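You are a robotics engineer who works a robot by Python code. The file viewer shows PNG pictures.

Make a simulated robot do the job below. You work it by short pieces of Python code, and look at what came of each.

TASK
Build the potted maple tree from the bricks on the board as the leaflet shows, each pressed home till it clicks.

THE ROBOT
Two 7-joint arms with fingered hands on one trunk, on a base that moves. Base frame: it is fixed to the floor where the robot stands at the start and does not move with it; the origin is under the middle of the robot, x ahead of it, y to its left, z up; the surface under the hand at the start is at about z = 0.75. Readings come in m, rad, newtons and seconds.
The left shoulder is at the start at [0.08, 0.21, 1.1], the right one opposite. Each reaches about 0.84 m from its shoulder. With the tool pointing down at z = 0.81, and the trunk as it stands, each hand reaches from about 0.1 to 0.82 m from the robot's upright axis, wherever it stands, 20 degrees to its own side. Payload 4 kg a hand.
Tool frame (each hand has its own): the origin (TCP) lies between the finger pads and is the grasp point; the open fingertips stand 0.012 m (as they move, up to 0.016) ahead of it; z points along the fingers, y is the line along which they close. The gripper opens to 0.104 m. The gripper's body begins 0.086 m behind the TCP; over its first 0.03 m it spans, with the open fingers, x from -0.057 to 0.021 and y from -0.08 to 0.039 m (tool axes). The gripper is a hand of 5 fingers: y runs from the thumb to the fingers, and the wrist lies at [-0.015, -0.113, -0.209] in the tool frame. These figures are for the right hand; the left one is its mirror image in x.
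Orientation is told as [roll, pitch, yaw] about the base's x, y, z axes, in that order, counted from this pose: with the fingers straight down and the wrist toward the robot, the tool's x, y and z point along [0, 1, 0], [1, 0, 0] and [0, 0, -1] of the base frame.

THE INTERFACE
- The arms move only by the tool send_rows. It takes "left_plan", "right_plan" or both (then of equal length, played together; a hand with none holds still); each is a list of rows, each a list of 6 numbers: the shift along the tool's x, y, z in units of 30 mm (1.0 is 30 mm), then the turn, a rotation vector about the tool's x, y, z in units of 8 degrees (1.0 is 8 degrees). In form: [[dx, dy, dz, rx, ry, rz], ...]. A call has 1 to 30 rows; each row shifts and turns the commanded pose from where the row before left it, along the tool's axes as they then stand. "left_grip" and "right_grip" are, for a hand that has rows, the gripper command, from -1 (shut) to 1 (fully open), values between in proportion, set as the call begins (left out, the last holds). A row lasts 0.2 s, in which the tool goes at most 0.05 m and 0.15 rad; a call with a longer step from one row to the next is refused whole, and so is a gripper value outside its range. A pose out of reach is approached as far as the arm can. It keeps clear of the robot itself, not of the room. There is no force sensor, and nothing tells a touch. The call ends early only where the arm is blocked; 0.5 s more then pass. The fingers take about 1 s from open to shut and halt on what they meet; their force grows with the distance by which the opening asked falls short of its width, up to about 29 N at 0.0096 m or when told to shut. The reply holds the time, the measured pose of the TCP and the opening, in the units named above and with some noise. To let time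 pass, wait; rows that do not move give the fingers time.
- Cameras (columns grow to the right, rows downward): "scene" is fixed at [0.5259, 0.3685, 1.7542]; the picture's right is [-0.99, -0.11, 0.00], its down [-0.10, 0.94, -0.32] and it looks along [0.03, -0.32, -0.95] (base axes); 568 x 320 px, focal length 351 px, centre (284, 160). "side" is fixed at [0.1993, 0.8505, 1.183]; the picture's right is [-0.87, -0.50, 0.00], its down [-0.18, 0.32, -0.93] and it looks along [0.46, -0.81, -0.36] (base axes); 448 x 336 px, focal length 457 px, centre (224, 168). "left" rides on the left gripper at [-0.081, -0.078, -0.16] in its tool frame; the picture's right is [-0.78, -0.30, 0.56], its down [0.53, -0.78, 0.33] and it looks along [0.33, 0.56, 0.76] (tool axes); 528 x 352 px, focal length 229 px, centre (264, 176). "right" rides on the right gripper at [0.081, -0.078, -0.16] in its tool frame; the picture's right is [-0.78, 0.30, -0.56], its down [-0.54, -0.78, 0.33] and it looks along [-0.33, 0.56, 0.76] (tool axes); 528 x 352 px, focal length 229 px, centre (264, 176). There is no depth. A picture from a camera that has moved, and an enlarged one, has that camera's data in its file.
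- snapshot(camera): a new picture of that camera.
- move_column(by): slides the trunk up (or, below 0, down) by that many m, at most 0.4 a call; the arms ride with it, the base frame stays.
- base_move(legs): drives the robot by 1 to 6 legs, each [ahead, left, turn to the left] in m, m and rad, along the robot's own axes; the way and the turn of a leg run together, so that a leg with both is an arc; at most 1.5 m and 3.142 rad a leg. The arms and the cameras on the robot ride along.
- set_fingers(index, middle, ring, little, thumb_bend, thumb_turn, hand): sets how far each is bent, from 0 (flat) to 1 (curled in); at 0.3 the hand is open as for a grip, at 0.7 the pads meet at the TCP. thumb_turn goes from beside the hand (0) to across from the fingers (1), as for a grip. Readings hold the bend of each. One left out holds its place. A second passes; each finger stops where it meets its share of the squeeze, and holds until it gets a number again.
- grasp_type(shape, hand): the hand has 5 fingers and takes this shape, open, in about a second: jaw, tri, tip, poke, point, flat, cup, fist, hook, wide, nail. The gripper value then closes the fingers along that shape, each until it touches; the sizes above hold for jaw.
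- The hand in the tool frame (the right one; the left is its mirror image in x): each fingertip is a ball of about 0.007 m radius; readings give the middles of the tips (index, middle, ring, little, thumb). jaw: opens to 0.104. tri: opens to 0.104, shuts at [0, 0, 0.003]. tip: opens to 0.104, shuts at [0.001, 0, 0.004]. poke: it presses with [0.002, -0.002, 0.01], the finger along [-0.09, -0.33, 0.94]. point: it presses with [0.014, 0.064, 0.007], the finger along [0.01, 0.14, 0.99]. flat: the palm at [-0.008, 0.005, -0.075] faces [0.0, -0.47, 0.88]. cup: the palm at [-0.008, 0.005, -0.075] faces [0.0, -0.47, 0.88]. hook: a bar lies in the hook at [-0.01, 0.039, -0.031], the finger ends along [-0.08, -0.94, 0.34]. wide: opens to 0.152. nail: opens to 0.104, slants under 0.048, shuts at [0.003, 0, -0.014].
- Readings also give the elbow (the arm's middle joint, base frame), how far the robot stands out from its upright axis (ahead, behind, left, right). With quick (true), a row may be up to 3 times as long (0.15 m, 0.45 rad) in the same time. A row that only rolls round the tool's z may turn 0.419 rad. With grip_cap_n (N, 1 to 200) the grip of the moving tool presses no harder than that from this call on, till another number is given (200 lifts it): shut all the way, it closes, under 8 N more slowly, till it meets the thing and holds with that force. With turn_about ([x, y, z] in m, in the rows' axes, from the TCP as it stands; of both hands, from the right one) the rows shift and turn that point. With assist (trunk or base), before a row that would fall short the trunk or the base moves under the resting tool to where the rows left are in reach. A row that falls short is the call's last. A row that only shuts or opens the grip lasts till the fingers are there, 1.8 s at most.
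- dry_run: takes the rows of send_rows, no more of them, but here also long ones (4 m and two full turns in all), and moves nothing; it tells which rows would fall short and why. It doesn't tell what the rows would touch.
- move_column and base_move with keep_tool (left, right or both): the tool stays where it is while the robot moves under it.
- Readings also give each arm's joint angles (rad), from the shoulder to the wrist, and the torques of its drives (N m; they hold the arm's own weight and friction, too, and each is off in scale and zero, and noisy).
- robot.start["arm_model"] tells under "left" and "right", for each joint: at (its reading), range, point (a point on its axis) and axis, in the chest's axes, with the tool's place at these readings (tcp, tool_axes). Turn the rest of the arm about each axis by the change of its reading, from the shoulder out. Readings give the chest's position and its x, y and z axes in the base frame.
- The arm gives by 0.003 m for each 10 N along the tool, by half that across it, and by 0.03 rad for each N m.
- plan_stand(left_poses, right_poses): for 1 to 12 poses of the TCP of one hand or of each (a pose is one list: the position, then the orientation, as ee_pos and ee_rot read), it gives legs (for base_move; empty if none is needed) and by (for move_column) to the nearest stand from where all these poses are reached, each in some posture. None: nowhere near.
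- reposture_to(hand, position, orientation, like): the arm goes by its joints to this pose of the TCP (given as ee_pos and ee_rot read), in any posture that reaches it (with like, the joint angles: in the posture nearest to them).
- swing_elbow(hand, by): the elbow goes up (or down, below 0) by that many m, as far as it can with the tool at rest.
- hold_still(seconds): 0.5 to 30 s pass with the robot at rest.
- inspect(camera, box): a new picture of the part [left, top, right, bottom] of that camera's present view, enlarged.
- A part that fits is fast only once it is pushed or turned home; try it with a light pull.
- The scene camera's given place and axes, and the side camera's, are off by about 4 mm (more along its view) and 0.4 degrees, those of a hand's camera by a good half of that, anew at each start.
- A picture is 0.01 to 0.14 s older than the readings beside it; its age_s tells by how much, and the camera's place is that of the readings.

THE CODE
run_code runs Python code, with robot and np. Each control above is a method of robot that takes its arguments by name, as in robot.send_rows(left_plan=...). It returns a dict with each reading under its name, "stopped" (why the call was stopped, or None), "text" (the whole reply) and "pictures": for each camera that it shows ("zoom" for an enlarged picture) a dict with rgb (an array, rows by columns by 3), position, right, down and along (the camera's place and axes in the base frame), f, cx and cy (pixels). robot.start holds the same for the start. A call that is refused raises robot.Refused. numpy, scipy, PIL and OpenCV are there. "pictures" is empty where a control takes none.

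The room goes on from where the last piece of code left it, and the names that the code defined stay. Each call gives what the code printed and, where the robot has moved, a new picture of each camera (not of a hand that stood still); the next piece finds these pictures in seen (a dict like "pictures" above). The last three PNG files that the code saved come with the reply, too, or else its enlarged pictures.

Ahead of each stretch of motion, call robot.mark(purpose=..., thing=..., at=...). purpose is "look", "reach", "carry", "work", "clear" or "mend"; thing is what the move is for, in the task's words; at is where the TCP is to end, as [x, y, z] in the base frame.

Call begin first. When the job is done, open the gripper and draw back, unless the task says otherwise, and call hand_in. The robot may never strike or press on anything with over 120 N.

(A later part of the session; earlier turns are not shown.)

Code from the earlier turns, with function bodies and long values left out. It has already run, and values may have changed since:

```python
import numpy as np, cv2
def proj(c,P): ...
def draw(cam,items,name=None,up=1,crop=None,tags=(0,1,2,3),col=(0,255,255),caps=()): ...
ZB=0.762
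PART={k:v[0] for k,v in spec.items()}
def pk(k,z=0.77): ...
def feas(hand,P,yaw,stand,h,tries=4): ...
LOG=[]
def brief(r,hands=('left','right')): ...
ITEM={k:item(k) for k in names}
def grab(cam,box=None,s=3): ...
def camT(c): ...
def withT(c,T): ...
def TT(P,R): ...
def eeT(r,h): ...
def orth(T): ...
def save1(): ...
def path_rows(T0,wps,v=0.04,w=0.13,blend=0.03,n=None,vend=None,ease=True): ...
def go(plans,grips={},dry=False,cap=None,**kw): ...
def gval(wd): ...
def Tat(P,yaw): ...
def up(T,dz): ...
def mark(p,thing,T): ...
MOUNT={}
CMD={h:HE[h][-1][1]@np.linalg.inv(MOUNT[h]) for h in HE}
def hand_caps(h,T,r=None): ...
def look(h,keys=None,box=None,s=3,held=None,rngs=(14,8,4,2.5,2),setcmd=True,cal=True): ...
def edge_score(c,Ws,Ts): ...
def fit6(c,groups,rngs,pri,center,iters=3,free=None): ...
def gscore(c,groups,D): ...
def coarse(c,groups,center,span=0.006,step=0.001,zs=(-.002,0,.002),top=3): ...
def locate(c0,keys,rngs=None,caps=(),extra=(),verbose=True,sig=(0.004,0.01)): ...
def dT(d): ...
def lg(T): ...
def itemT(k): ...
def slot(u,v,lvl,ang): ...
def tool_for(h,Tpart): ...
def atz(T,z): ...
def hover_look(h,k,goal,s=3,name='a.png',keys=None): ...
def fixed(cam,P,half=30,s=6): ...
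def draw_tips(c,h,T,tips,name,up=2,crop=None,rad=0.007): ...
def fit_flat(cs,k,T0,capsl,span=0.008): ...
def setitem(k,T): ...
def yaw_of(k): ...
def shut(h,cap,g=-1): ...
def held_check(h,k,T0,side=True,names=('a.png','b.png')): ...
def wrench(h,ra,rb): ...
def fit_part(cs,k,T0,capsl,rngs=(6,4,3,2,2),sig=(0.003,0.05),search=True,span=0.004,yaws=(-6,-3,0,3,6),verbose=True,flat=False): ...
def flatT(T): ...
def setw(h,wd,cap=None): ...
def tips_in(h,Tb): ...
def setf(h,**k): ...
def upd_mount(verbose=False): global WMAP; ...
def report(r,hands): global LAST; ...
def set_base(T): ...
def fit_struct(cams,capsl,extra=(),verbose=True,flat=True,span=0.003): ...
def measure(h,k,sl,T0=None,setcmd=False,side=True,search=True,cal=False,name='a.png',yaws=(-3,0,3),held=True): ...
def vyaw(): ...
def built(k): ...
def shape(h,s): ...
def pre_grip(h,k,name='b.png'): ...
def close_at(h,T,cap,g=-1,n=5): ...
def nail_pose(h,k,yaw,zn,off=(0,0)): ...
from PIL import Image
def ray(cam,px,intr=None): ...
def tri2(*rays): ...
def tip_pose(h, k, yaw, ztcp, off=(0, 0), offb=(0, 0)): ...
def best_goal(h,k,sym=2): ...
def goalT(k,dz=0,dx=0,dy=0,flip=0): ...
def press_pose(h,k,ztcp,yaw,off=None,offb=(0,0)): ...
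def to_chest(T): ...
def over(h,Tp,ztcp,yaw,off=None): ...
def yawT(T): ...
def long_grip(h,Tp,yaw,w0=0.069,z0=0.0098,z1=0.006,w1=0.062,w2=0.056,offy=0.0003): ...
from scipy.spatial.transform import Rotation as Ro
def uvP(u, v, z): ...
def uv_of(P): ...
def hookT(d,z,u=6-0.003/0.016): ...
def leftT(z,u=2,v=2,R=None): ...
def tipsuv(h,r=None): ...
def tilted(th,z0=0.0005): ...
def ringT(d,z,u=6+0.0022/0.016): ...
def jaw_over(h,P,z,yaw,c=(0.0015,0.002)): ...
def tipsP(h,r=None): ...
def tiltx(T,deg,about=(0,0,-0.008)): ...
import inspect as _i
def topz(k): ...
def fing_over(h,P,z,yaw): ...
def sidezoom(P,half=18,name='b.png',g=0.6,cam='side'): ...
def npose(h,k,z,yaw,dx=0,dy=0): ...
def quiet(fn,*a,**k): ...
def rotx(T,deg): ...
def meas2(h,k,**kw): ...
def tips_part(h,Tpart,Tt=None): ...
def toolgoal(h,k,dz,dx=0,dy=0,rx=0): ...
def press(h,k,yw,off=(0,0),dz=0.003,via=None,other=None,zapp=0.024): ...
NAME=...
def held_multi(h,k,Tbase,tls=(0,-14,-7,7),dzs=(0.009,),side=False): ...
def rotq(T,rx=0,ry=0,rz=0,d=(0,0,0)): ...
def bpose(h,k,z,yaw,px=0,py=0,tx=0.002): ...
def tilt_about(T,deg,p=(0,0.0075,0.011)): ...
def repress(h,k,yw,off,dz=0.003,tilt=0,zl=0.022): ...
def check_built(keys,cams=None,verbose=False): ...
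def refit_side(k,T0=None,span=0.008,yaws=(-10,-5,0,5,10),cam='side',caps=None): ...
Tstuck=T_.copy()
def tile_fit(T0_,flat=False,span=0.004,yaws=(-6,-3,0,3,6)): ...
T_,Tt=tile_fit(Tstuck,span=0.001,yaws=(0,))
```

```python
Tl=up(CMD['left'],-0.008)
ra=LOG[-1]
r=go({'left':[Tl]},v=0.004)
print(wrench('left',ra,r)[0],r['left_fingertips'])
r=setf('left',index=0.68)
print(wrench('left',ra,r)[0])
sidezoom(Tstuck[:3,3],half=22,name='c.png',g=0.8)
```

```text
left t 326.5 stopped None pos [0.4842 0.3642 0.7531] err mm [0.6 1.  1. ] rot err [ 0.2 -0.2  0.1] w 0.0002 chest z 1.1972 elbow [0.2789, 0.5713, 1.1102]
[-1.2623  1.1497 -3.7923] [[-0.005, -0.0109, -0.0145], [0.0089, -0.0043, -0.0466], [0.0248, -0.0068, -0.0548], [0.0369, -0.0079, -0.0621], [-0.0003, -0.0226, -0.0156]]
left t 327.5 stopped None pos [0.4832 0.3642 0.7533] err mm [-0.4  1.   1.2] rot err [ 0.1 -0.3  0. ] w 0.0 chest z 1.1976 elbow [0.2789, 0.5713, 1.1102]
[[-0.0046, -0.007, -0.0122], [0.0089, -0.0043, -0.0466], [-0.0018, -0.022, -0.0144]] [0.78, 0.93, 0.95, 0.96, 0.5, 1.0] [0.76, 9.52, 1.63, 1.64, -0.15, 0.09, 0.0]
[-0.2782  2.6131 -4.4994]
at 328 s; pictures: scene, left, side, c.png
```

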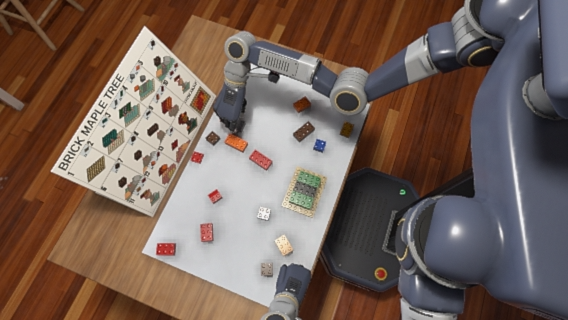

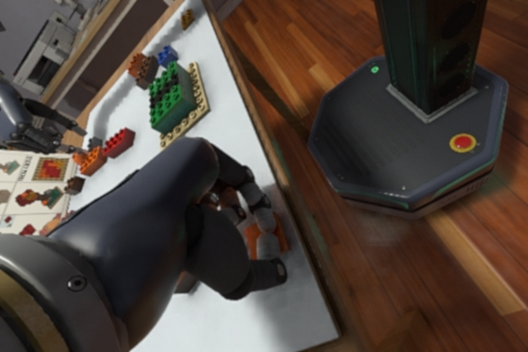

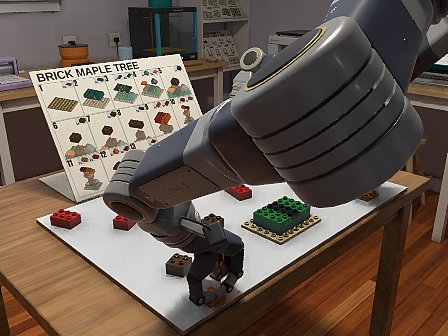

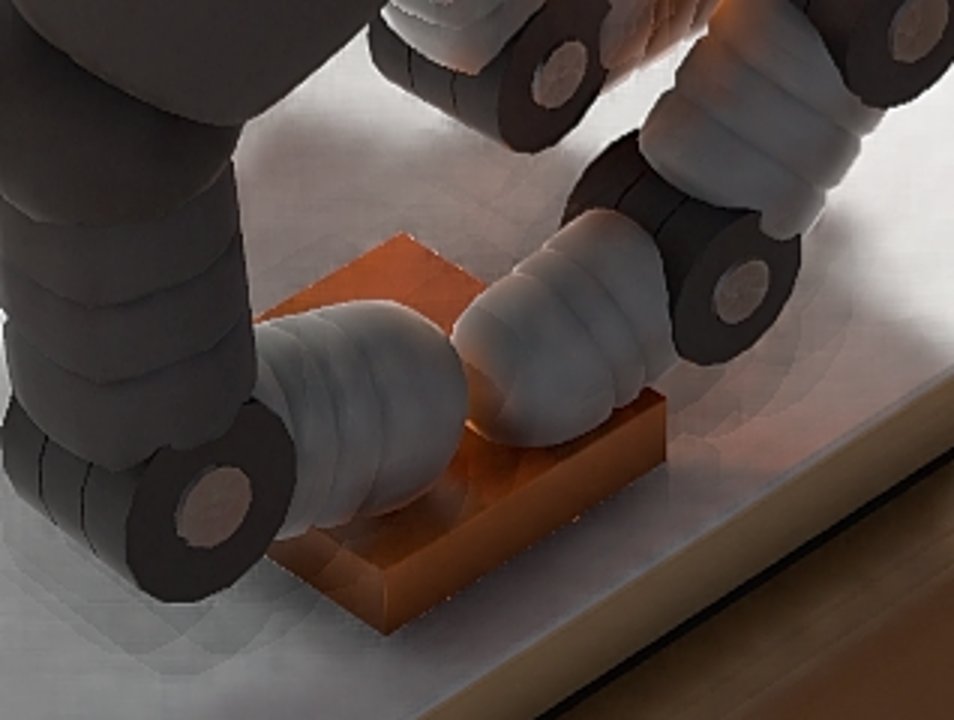

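```python
Tg0=flatT(Tstuck); Tg0[2,3]=ZB; Tg0[:3,3]+=Tg0[:3,0]*0.007
T_,Tt=tile_fit(Tg0,flat=True,span=0.006)
c_=grab('left',[230,190,310,280],6); im=np.clip((c_['rgb']/255.)**0.7*255,0,255).astype('uint8'); Image.fromarray(im).resize((im.shape[1]*2,im.shape[0]*2),Image.BICUBIC).save('c.png')
```

```text
part tile n 52 med 0.36 score 11.9 vs guess mm [ 4.09 -1.79 -0.  ] deg [-0.    0.   -2.09] sd/px [0.05 0.09 0.  ]
tile [0.49   0.3756 0.7563] z-ZB -0.0 n [0. 0. 1.] tips [[-5.7, 8.1, 9.2], [-8.1, -5.4, 43.6], [9.3, 5.4, 11.3]]
at 328 s; pictures: b.png, a.png, c.png
```

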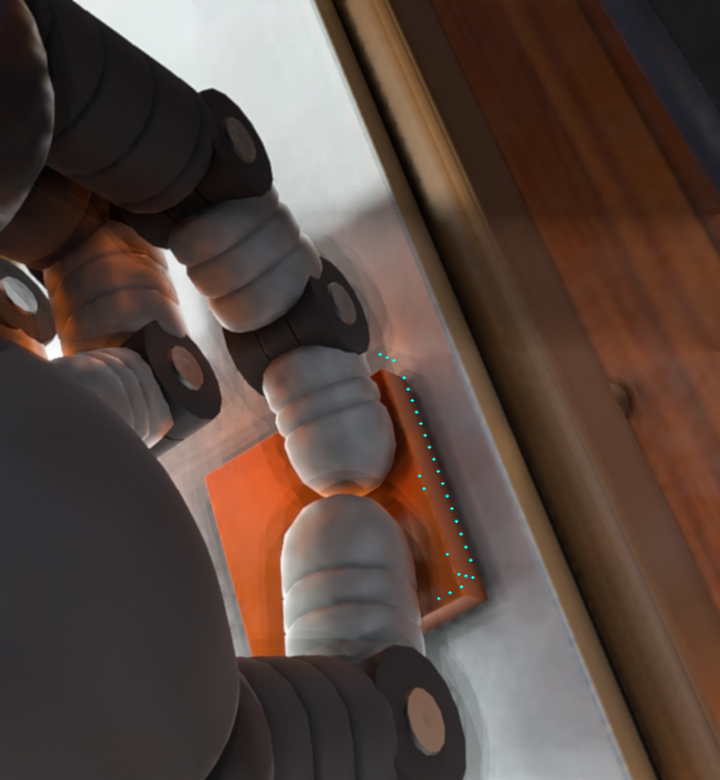

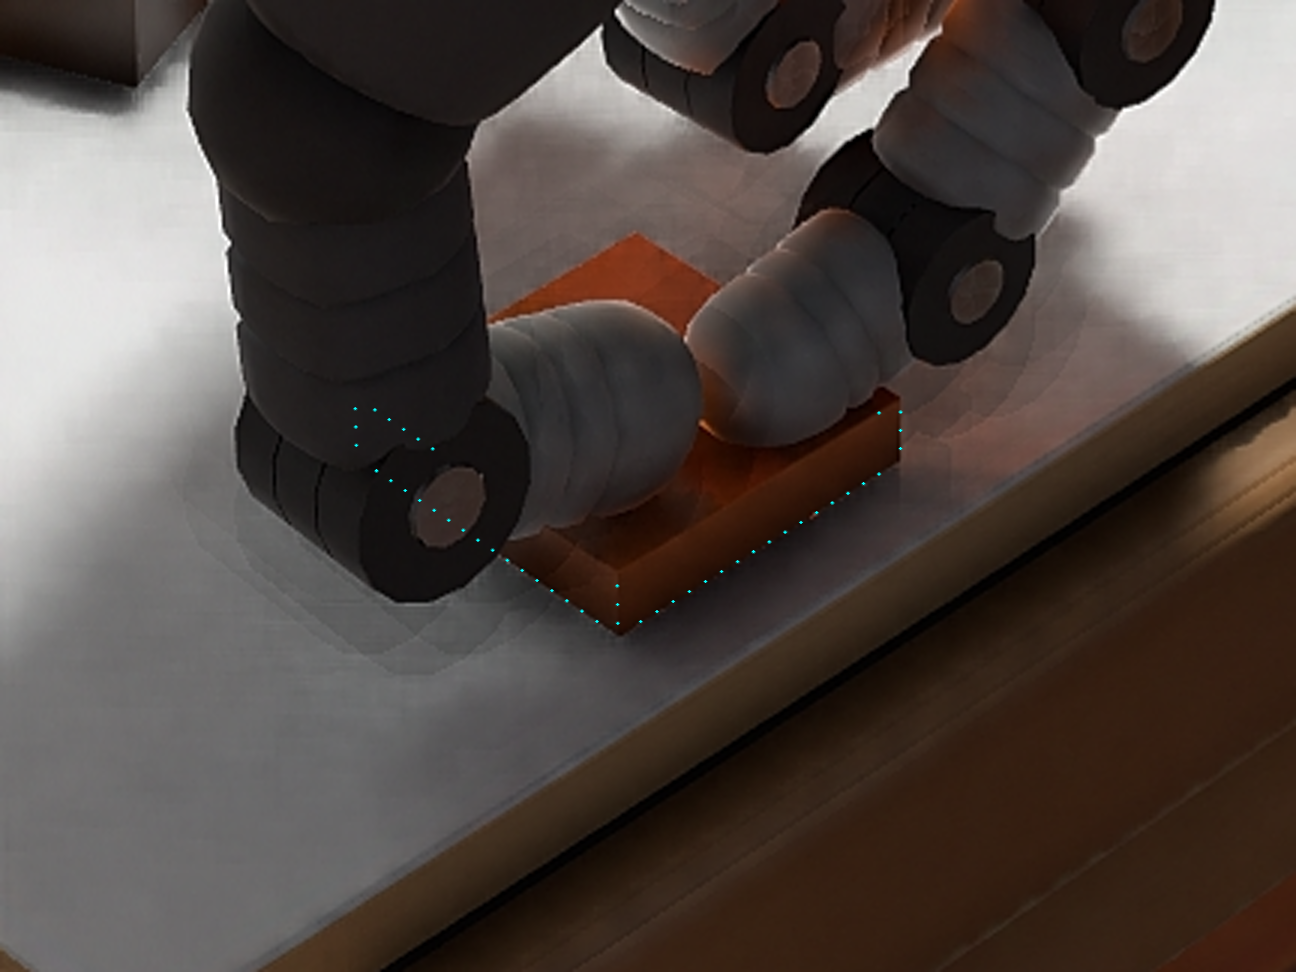

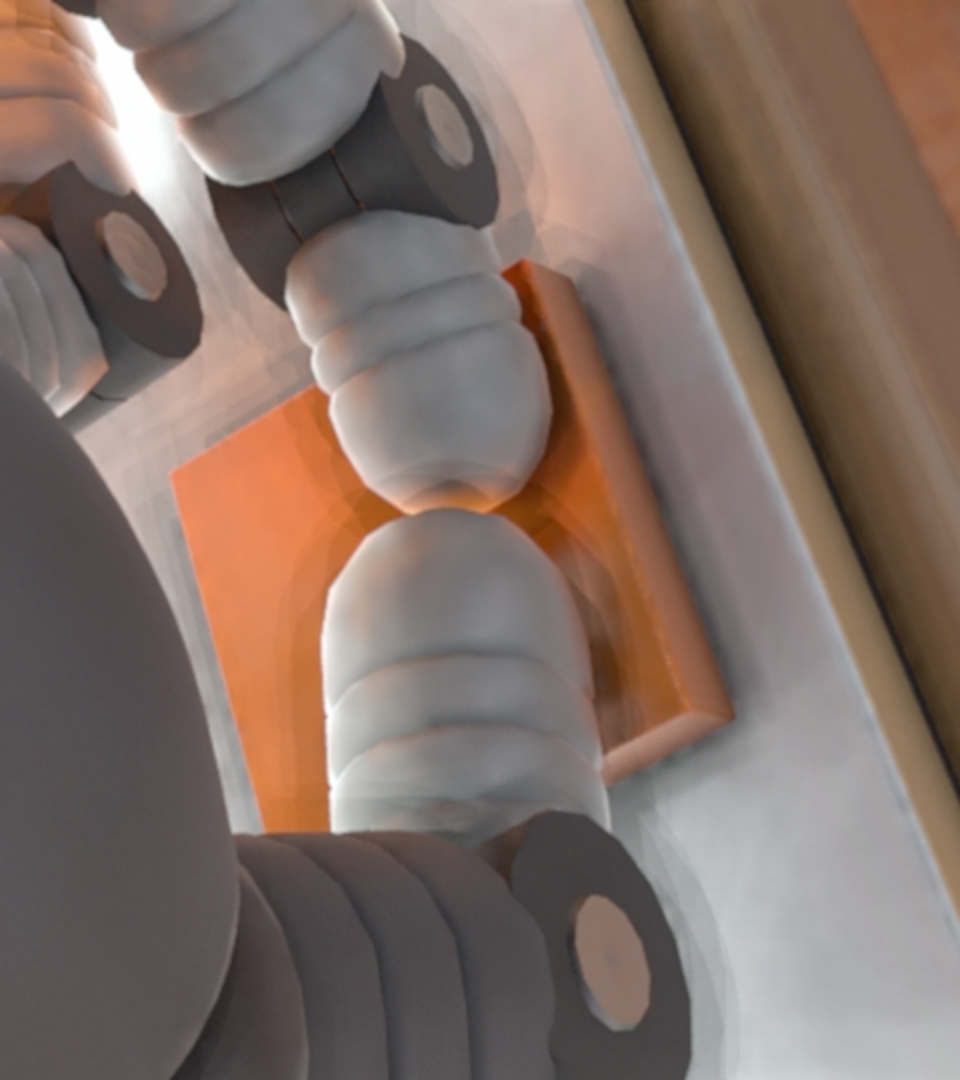

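```python
Tl=CMD['left'].copy(); Tl[:3,3]+=-Tl[:3,1]*0.013+Tl[:3,0]*0.002
mark('mend',NAME['tile'],Tl)
r=go({'left':[Tl]},grips={'left':gval(0.047)},cap=20,n=4)
print(r['left_fingertips'],r['left_gripper_width'])
sidezoom(Tg0[:3,3],half=26,name='c.png',g=0.8)
```

```text
left t 328.6 stopped None pos [0.4896 0.3762 0.7524] err mm [0.6 1.  0.4] rot err [ 0.1 -0.2  0.1] w 0.0482 chest z 1.1981 elbow [0.2795, 0.5717, 1.1057]
[[-0.0007, 0.0302, -0.0141], [0.0091, -0.0028, -0.0468], [0.0248, -0.0068, -0.0548], [0.0369, -0.0079, -0.0621], [-0.0008, -0.0312, -0.014]] 0.0482
at 329 s; pictures: scene, left, side, c.png
```

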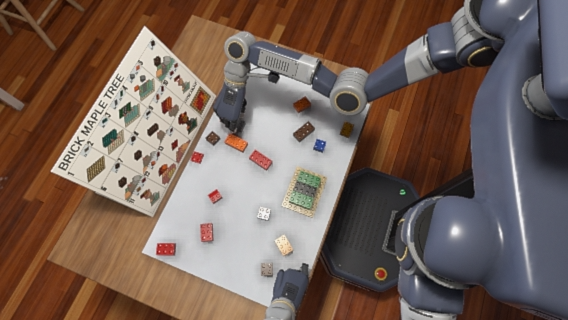

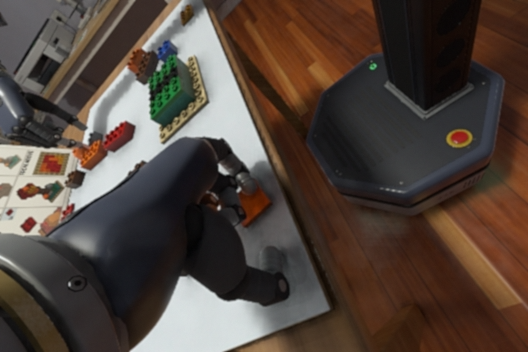

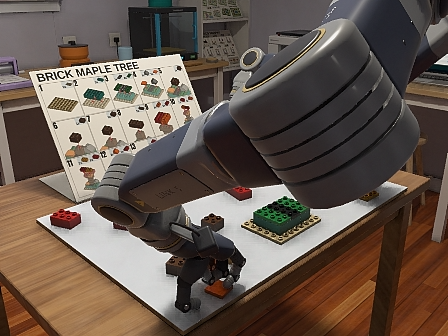

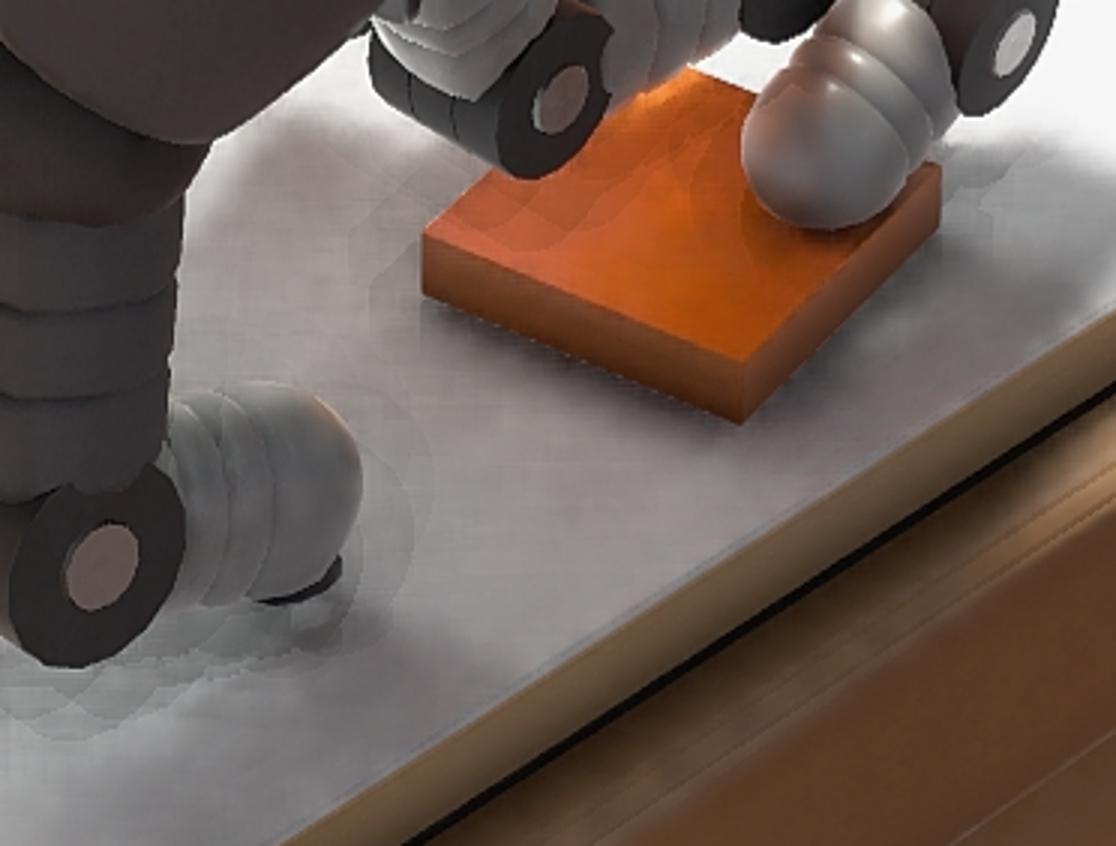

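```python
Tl=up(CMD['left'],0.012)
r=go({'left':[Tl]},v=0.005)
sidezoom(Tg0[:3,3]+np.array([0,-0.02,0]),half=26,name='c.png',g=0.8)
```

```text
left t 333.5 stopped None pos [0.4897 0.3763 0.7638] err mm [ 0.7  1.1 -0.2] rot err [ 0.1 -0.1 -0.1] w 0.0478 chest z 1.1981 elbow [0.2784, 0.5745, 1.112]
at 333 s; pictures: scene, left, side, c.png
```

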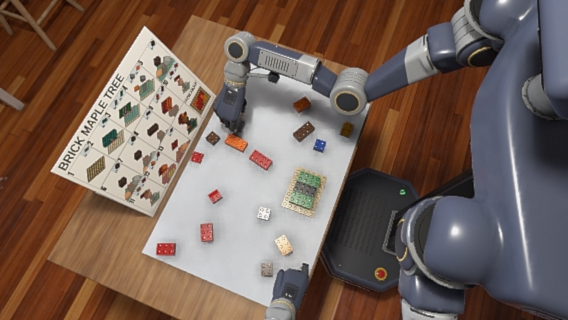

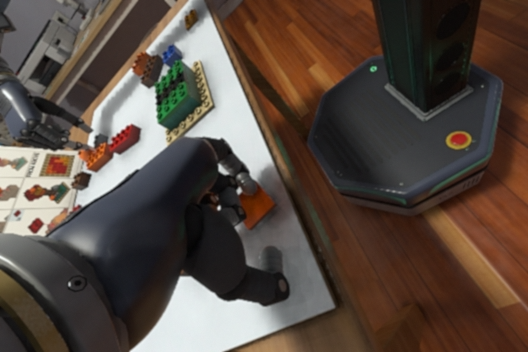

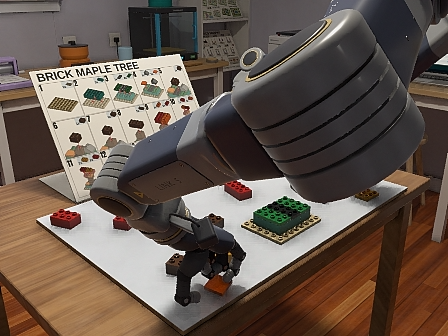

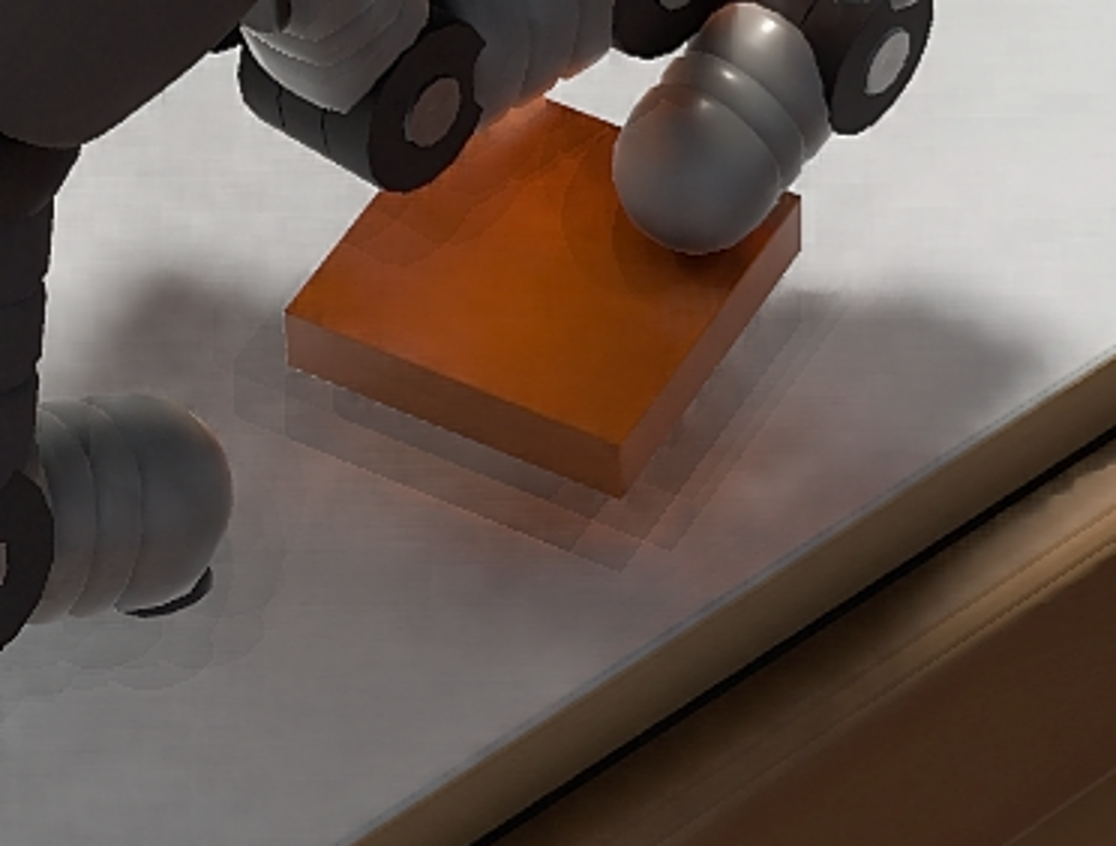

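```python
rr=LOG[-1]
Tt=eeT(rr,'left'); Tt[:3,3]-=np.array([-0.0028,0.001,0.0035])
cL=withT(grab('left',[215,160,305,250],6),Tt@MOUNT['left'])
cS=fixed('side',np.array([0.49,0.355,0.77]),half=22,s=6)
def show(c,name,k=2,g=0.7):
    im=np.clip((c['rgb']/255.)**g*255,0,255).astype('uint8'); Image.fromarray(im).resize((im.shape[1]*k,im.shape[0]*k),Image.BICUBIC).save(name); print(name,im.shape,k)
show(cL,'b.png',2); show(cS,'a.png',3)
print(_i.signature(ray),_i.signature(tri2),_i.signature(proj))
```

```text
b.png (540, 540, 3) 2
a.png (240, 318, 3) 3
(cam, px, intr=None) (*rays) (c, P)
at 333 s; pictures: b.png, a.png
```

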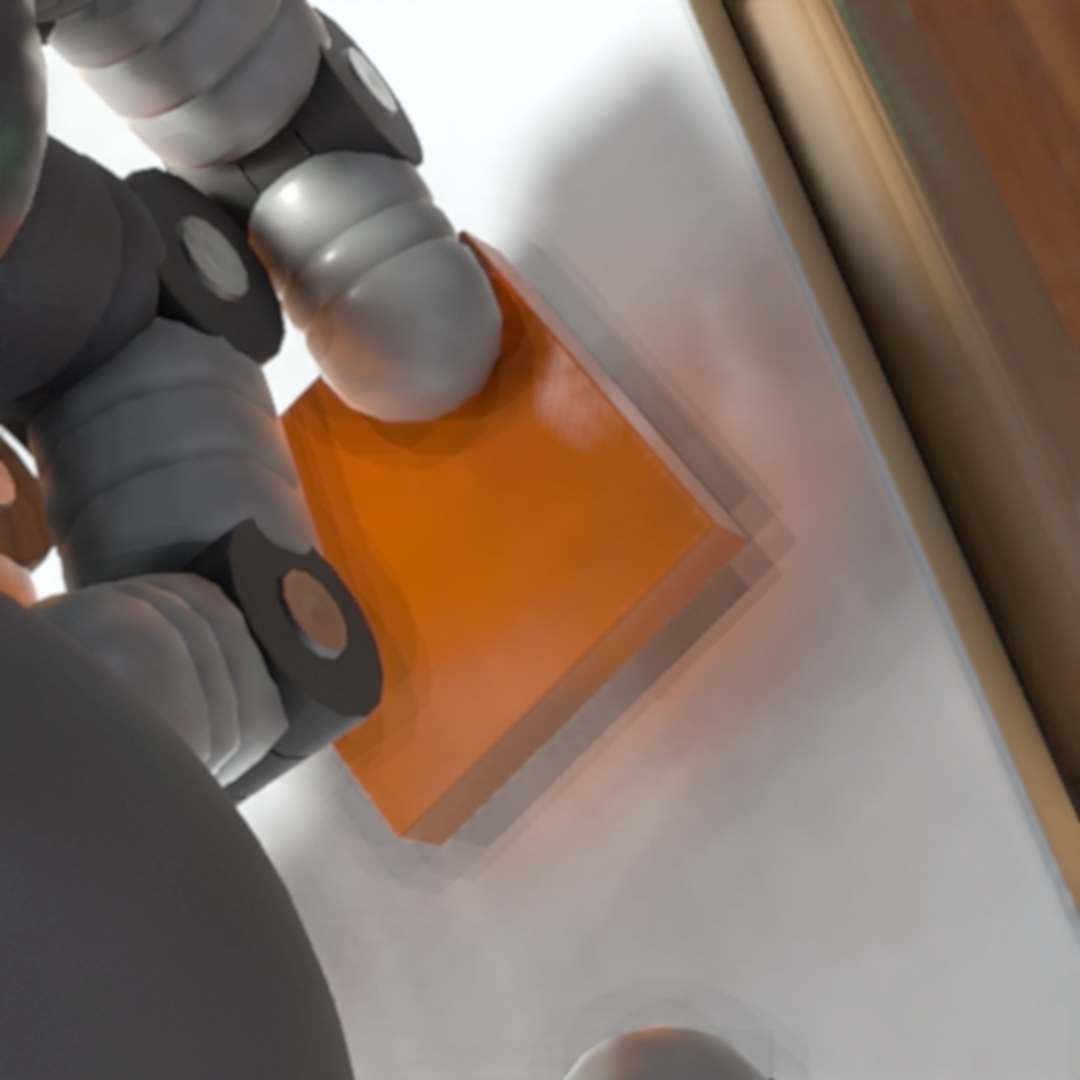

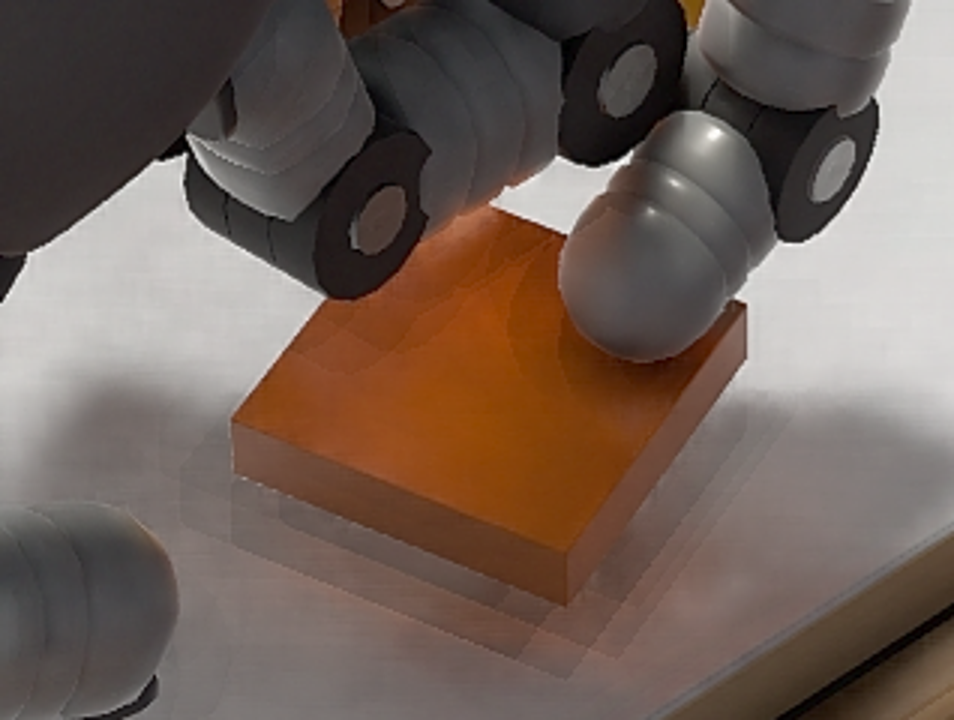

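```python
from scipy.optimize import least_squares
def pj(c,P):
    Tc=camT(c); q=(np.atleast_2d(P)-Tc[:3,3])@Tc[:3,:3]
    return np.c_[c['cx']+c['f']*q[:,0]/q[:,2],c['cy']+c['f']*q[:,1]/q[:,2]]
a_=0.01565; h_=0.0064
# tile frame: +x toward thumb (world +y), +y toward the robot
obsS=[((a_,-a_,h_),(232,420)),((a_,-a_,0),(234,472)),((a_,a_,h_),(567,550)),((a_,a_,0),(566,605)),((-a_,a_,h_),(746,305)),((-a_,a_,0),(747,358)),((-a_,-a_,h_),(492,205))]
obsL=[((a_,-a_,h_),(400,835)),((a_,-a_,0),(440,845)),((a_,a_,h_),(715,523)),((a_,a_,0),(748,538)),((-a_,a_,h_),(462,232))]
def res(p):
    T=np.eye(4); T[:3,:3]=Ro.from_rotvec(p[3:6]).as_matrix(); T[:3,3]=p[:3]
    o=[]
    for c,obs,k in((cS,obsS,3),(cL,obsL,2)):
        P=np.array([q[0] for q in obs])@T[:3,:3].T+T[:3,3]
        o.append((pj(c,P)-(np.array([q[1] for q in obs])+0.5)/k+0.5).ravel())
    return np.concatenate(o)
so=least_squares(res,[0.49,0.355,0.765,0,0,1.1])
Tk=np.eye(4); Tk[:3,:3]=Ro.from_rotvec(so.x[3:6]).as_matrix(); Tk[:3,3]=so.x[:3]
print(np.round(so.fun,1)); print(Tk, yawT(Tk), Tk[2,3]-ZB)
tp=np.array(rr['left_fingertips']); W_=(Tt[:3,:3]@tp.T).T+Tt[:3,3]
print(np.round(((W_-Tk[:3,3])@Tk[:3,:3])*1000,1))
print(np.round(np.linalg.inv(Tt)@Tk,4))
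```

```text
[ -3.6   0.1  -2.1   2.3  -7.3  -1.   -5.3   0.4  -1.3   0.7  -0.2   2.5 -22.4  -5.1   0.5  -7.6   3.9  -9.4  -3.1   0.1   0.3  -0.1   6.9  -5.8]
[[ 0.0338 -0.9994 -0.0069  0.49  ]
 [ 0.9899  0.0325  0.1377  0.3548]
 [-0.1374 -0.0115  0.9904  0.7644]
 [ 0.      0.      0.      1.    ]] 88.04372427611078 0.0081381995697265
[[ -9.1   9.1  12.5]
 [ 15.8  -9.3  48.7]
 [ 14.9 -25.6  56.4]
 [ 12.2 -37.7  63.2]
 [ 49.8  -5.9  20.1]]
[[-0.2352 -0.9708 -0.0459  0.0061]
 [-0.963   0.2392 -0.1238  0.0207]
 [ 0.1311  0.0151 -0.9912 -0.0005]
 [ 0.      0.      0.      1.    ]]
at 333 s; pictures: none, as the robot has not moved
```

```python
def rot_about(T,rv_deg,p):
    Q=np.eye(4); R_=Ro.from_rotvec(np.radians(rv_deg)).as_matrix(); Q[:3,:3]=R_; Q[:3,3]=np.array(p)-R_@np.array(p); return T@Q
ball=np.array(rr['left_fingertips'][0])
zb_now=W_[0][2]-ZB; print('ball above board',zb_now)
A_=up(CMD['left'],0.0125-zb_now)
# lean toward +x tool: the top (-z) must go to +x  => rotation about -y
B_=rot_about(A_,[0,-31,0],ball)
print('lean check',(B_[:3,:3]@np.array([0,0,-1]))@A_[:3,0])
B_=rot_about(B_,[6,0,0],ball); B_[:3,3]+=A_[:3,0]*0.005
C_=up(B_,0.012)
for nm,p in dict(thumb=(-0.001,-0.031,-0.014),thumbkn=(0.008,-0.056,-0.007),midDIP=(0.018,0.008,-0.025),ringDIP=(0.034,0.008,-0.034),litDIP=(0.046,0.004,-0.044),litPIP=(0.05,0.03,-0.06),palm=(0.057,0,-0.086),idxDIP=(0.008,0.046,-0.020)).items():
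    q=(B_@np.r_[p,1])[:3]; print(nm,np.round(q[:2],3),round((q[2]-ZB)*1000,1))
go({'left':[A_,B_,C_]},dry=True,v=0.01,w=0.07,blend=0.001)
```

```text
ball above board 0.021649613307699878
lean check 0.5150380749100543
thumb [0.504 0.403] 17.6
thumbkn [0.517 0.426] 9.0
midDIP [0.513 0.359] 14.0
ringDIP [0.53  0.353] 13.4
litDIP [0.546 0.352] 16.0
litPIP [0.548 0.323] 25.5
palm [0.576 0.343] 46.4
idxDIP [0.49  0.327] 11.9
12 rows; every row is in reach
left fingertips at the last pose, as now bent (base frame): [[0.483, 0.347, 0.784], [0.517, 0.368, 0.809], [0.535, 0.366, 0.808], [0.548, 0.363, 0.807], [0.502, 0.405, 0.789]]
at 333 s; pictures: scene, side
```

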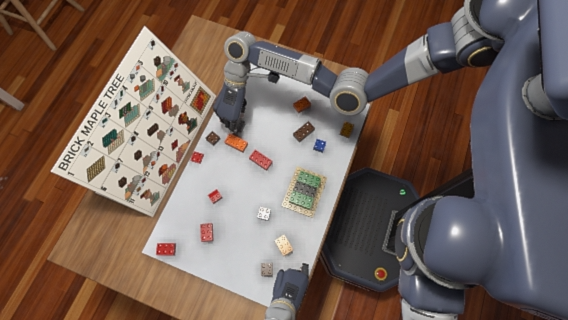

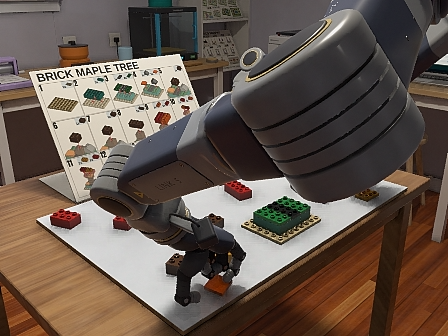

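```python
B_=rot_about(rot_about(A_,[0,-31,0],ball),[6,0,0],ball); B_[:3,3]+=A_[:3,0]*0.002
C_=up(B_,0.010)
mark('mend',NAME['tile'],C_)
r=go({'left':[A_]},v=0.005)
r=go({'left':[B_]},v=0.01,w=0.07)
sidezoom(np.array([0.49,0.355,0.765]),half=24,name='a.png',g=0.8)
r=go({'left':[C_]},v=0.003)
sidezoom(np.array([0.49,0.355,0.765]),half=24,name='b.png',g=0.8)
```

```text
left t 334.7 stopped None pos [0.4902 0.3753 0.7544] err mm [ 1.2  0.1 -0.4] rot err [ 0.1 -0.1 -0.1] w 0.0478 chest z 1.1987 elbow [0.2821, 0.571, 1.1081]
left t 337.2 stopped None pos [0.4861 0.3774 0.7598] err mm [ 0.3 -0.   0.8] rot err [ 0.2 -0.1  0. ] w 0.0484 chest z 1.1997 elbow [0.4082, 0.5483, 1.1144]
left t 338.7 stopped None pos [0.4852 0.378  0.7673] err mm [-0.6  0.6 -1.7] rot err [ 0.3 -0.1 -0.1] w 0.0481 chest z 1.1997 elbow [0.4062, 0.5496, 1.1192]
at 339 s; pictures: scene, left, side, a.png, b.png
```

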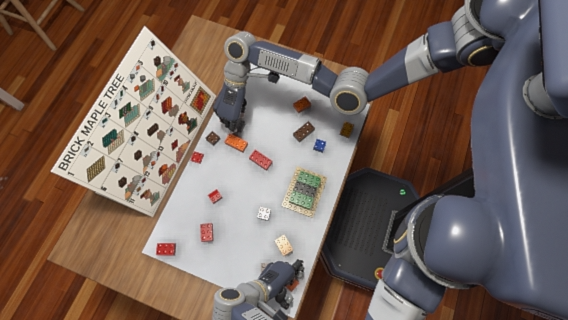

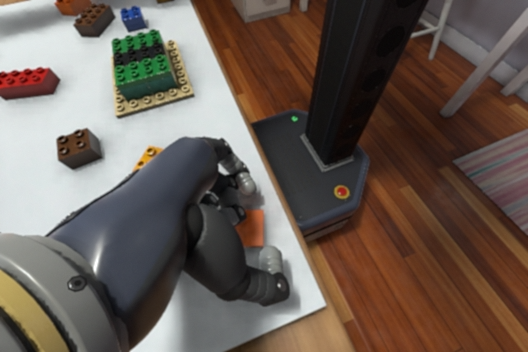

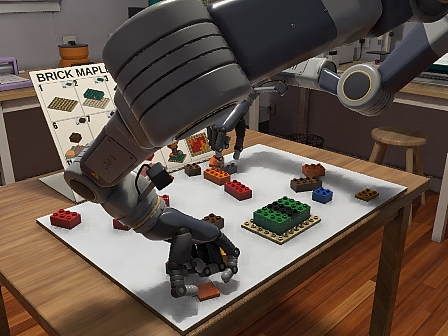

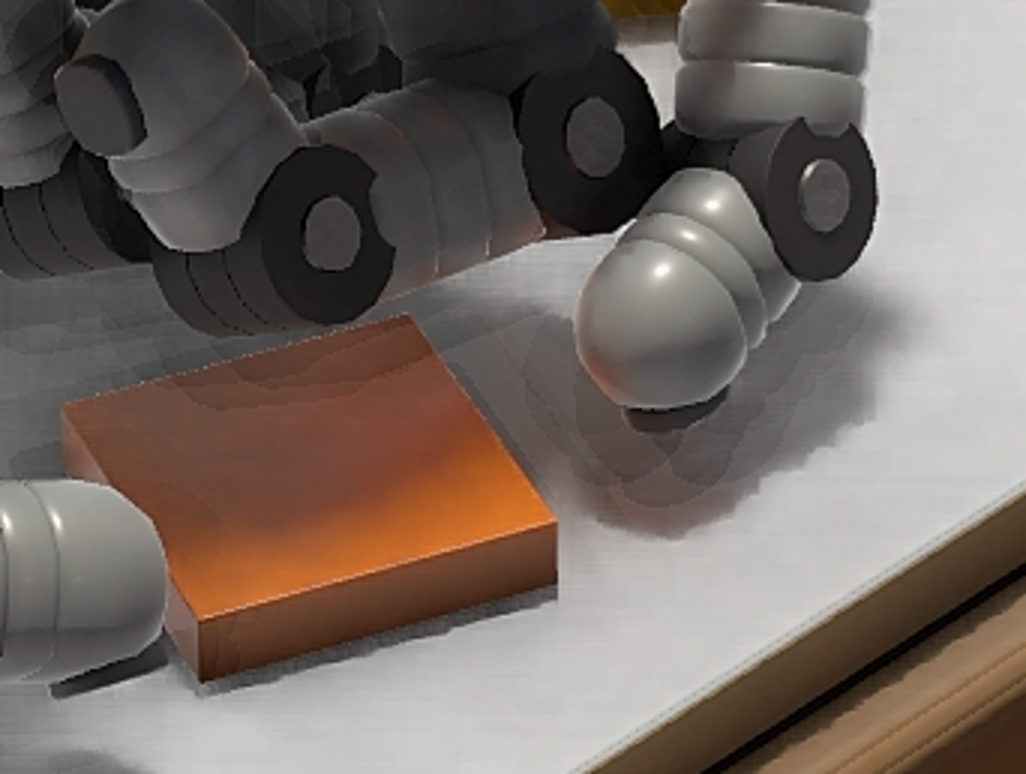

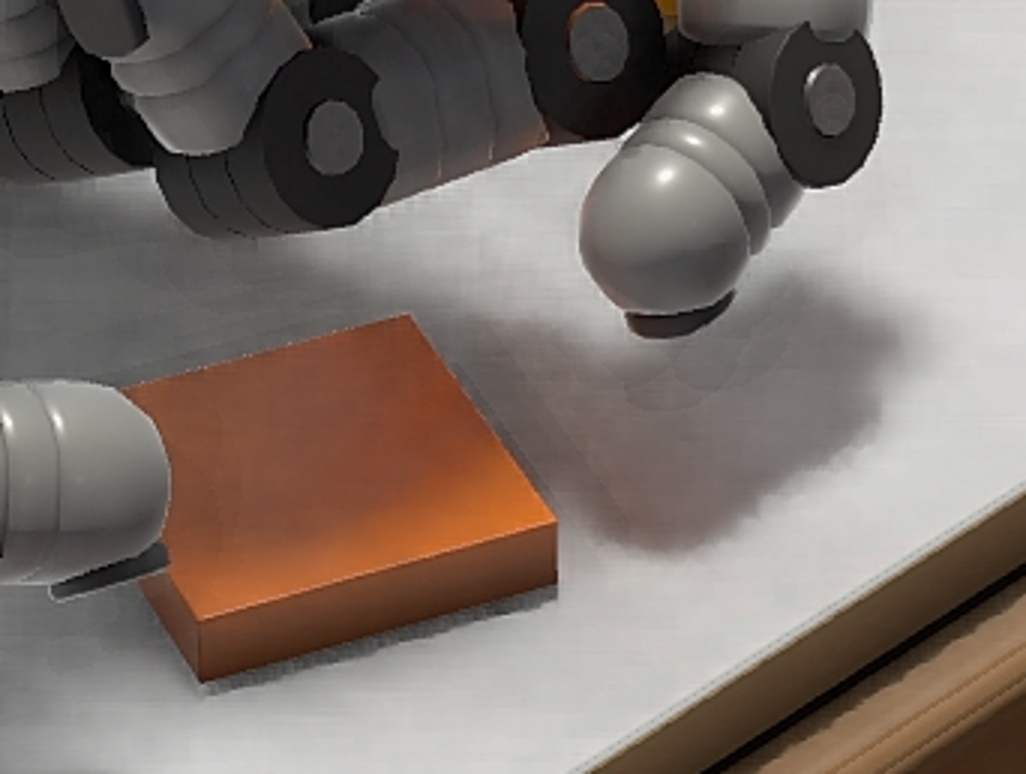

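```python
def onplane(c,px,z,k=1):
    Tc=camT(c); u=(px[0]+0.5)/k-0.5; v=(px[1]+0.5)/k-0.5
    d=Tc[:3,:3]@np.array([(u-c['cx'])/c['f'],(v-c['cy'])/c['f'],1]); return Tc[:3,3]+d*(z-Tc[2,3])/d[2]
cS=fixed('side',np.array([0.49,0.355,0.765]),half=24,s=6)
Q_=np.array([onplane(cS,p,ZB+0.006,3) for p in((63,407),(410,316),(556,520),(201,620))])
ctr=Q_.mean(0); e=(Q_[0]-Q_[1])+(Q_[3]-Q_[2]); ang=np.degrees(np.arctan2(e[1],e[0])); print(Q_,ctr,ang)
T0_=np.eye(4); T0_[:3,:3]=Ro.from_euler('z',ang,degrees=True).as_matrix(); T0_[:3,3]=[ctr[0],ctr[1],ZB]
T_=refit_side('tile',T0_,span=0.002,yaws=(-2,0,2),caps=hand_caps('left',CMD['left']))
print(T_[:3,3],yawT(T_))
cS2=fixed('side',np.array([0.49,0.39,0.756]),half=50,s=6); show(cS2,'b.png',2,g=0.8)
cf=look('left',setcmd=False,cal=False)
```

```text
[[0.5247 0.3716 0.7623]
 [0.5061 0.3464 0.7623]
 [0.4813 0.3645 0.7623]
 [0.4995 0.3897 0.7623]] [0.5029 0.368  0.7623] 53.91019068589847
 part tile n 70 med 0.26 score 23.6 vs guess mm [-0.1   0.12  0.  ] deg [-0.    0.   -0.09] sd/px [0.06 0.07 0.  ]
[0.5028 0.3682 0.7563] 53.81871386339113
b.png (462, 720, 3) 2
locate n 34 med 0.26 score 23.5 shift mm [ 3.2 -0.6 -1. ] poor {}
 tool by vision [0.485  0.3767 0.7671] [ -31.4     5.02 -108.74] vs cmd mm [-0.88 -0.77 -1.86] [ 0.43 -0.02 -0.03]
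at 339 s; pictures: a.png, b.png
```

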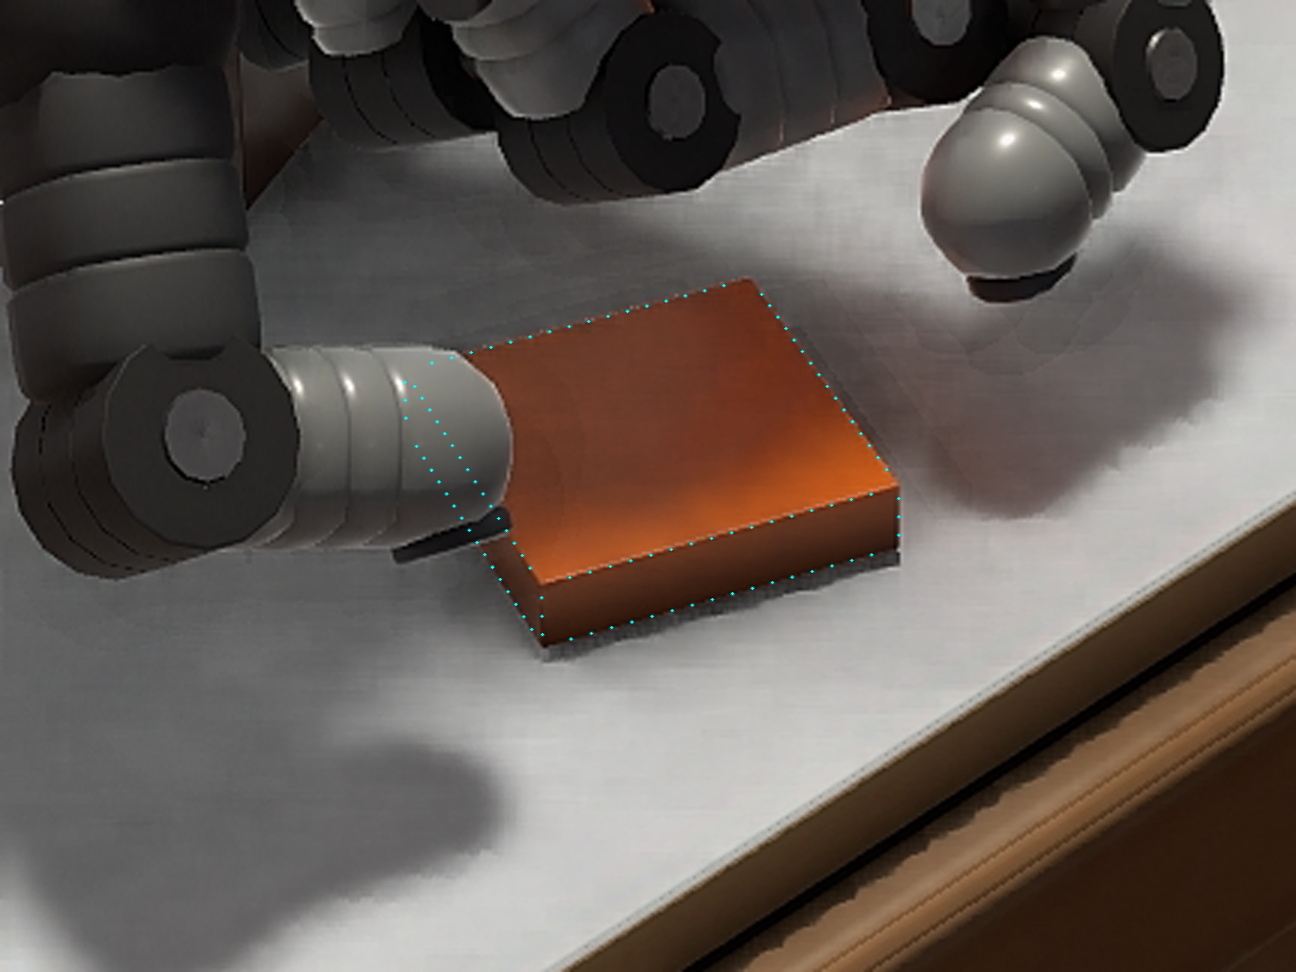

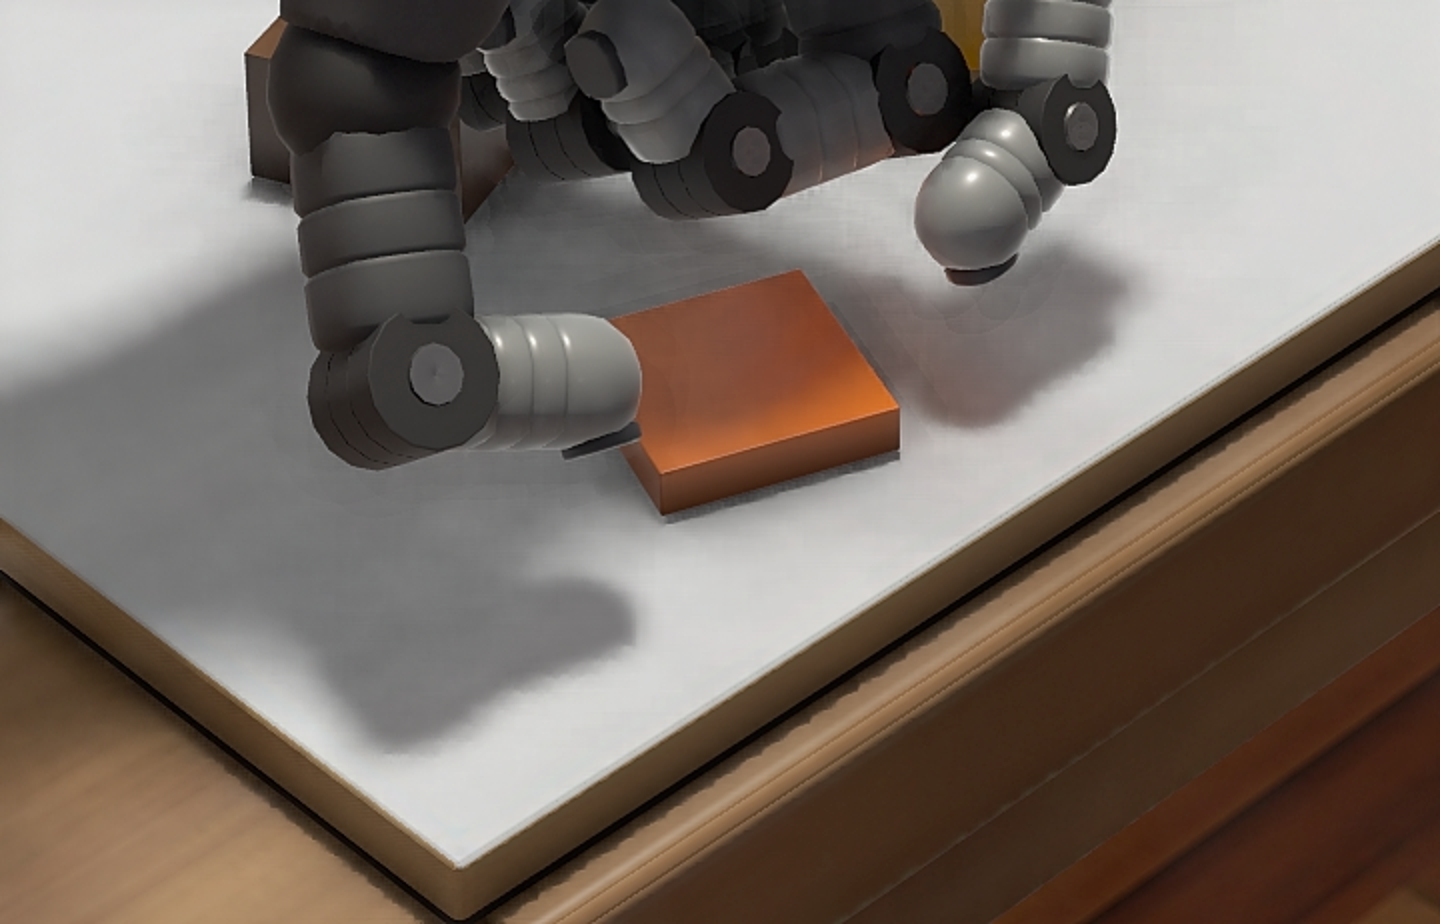

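```python
Cn=onplane(cS2,(458,866),ZB,2); Le=onplane(cS2,(0,516),ZB,2); Fe=onplane(cS2,(1439,238),ZB,2)
print(Cn,Le,Fe)
tl=(Le-Cn)/np.linalg.norm(Le-Cn); tf=(Fe-Cn)/np.linalg.norm(Fe-Cn)
d=itemT('tile')[:3,3]-Cn
print('dist to front edge',d@tl,'to left edge',d@tf, np.degrees(np.arctan2(tl[1],tl[0])))
```

```text
[0.4865 0.4524 0.7563] [0.5689 0.4295 0.7563] [0.442  0.292  0.7563]
dist to front edge 0.03835192412172094 to left edge 0.07682984720132906 -15.54631118001914
at 339 s; pictures: none, as the robot has not moved
```

```python
OFFS=np.array([-0.0028,0.001,0.0035])
def rd(h,r=None):
    Tt=eeT(LOG[-1] if r is None else r,h); Tt[:3,3]-=OFFS; return Tt
yt=yawT(itemT('tile'))-180
Th=npose('left','tile',ZB+0.010,yt); Tl=npose('left','tile',ZB-0.0095,yt)
go({'left':[up(CMD['left'],0.006),Th,Tl]},dry=True)
mark('mend',NAME['tile'],Tl)
r=go({'left':[up(CMD['left'],0.004),Th]},grips={'left':gval(0.038)},v=0.012,w=0.1)
Tg0=itemT('tile').copy()
T_,Tt=tile_fit(Tg0,flat=True,span=0.002,yaws=(0,))
```

```text
8 rows; every row is in reach
left fingertips at the last pose, as now bent (base frame): [[0.483, 0.345, 0.763], [0.511, 0.365, 0.796], [0.526, 0.359, 0.804], [0.536, 0.353, 0.81], [0.519, 0.394, 0.763]]
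left t 340.9 stopped None pos [0.5042 0.3677 0.7661] err mm [ 0.   1.  -0.2] rot err [-0.1  0.3  0.1] w 0.0378 chest z 1.1993 elbow [0.3442, 0.5696, 1.1123]
 part tile n 147 med 0.65 score 15.0 vs guess mm [-0.18  0.29  0.  ] deg [-0.    0.    0.13] sd/px [0.03 0.04 0.  ]
tile [0.5026 0.3685 0.7563] z-ZB 0.0 n [0. 0. 1.] tips [[-25.2, 0.3, 24.1], [4.5, -11.1, 57.6], [26.6, -1.2, 23.9]]
at 341 s; pictures: scene, left, side, b.png, a.png
```

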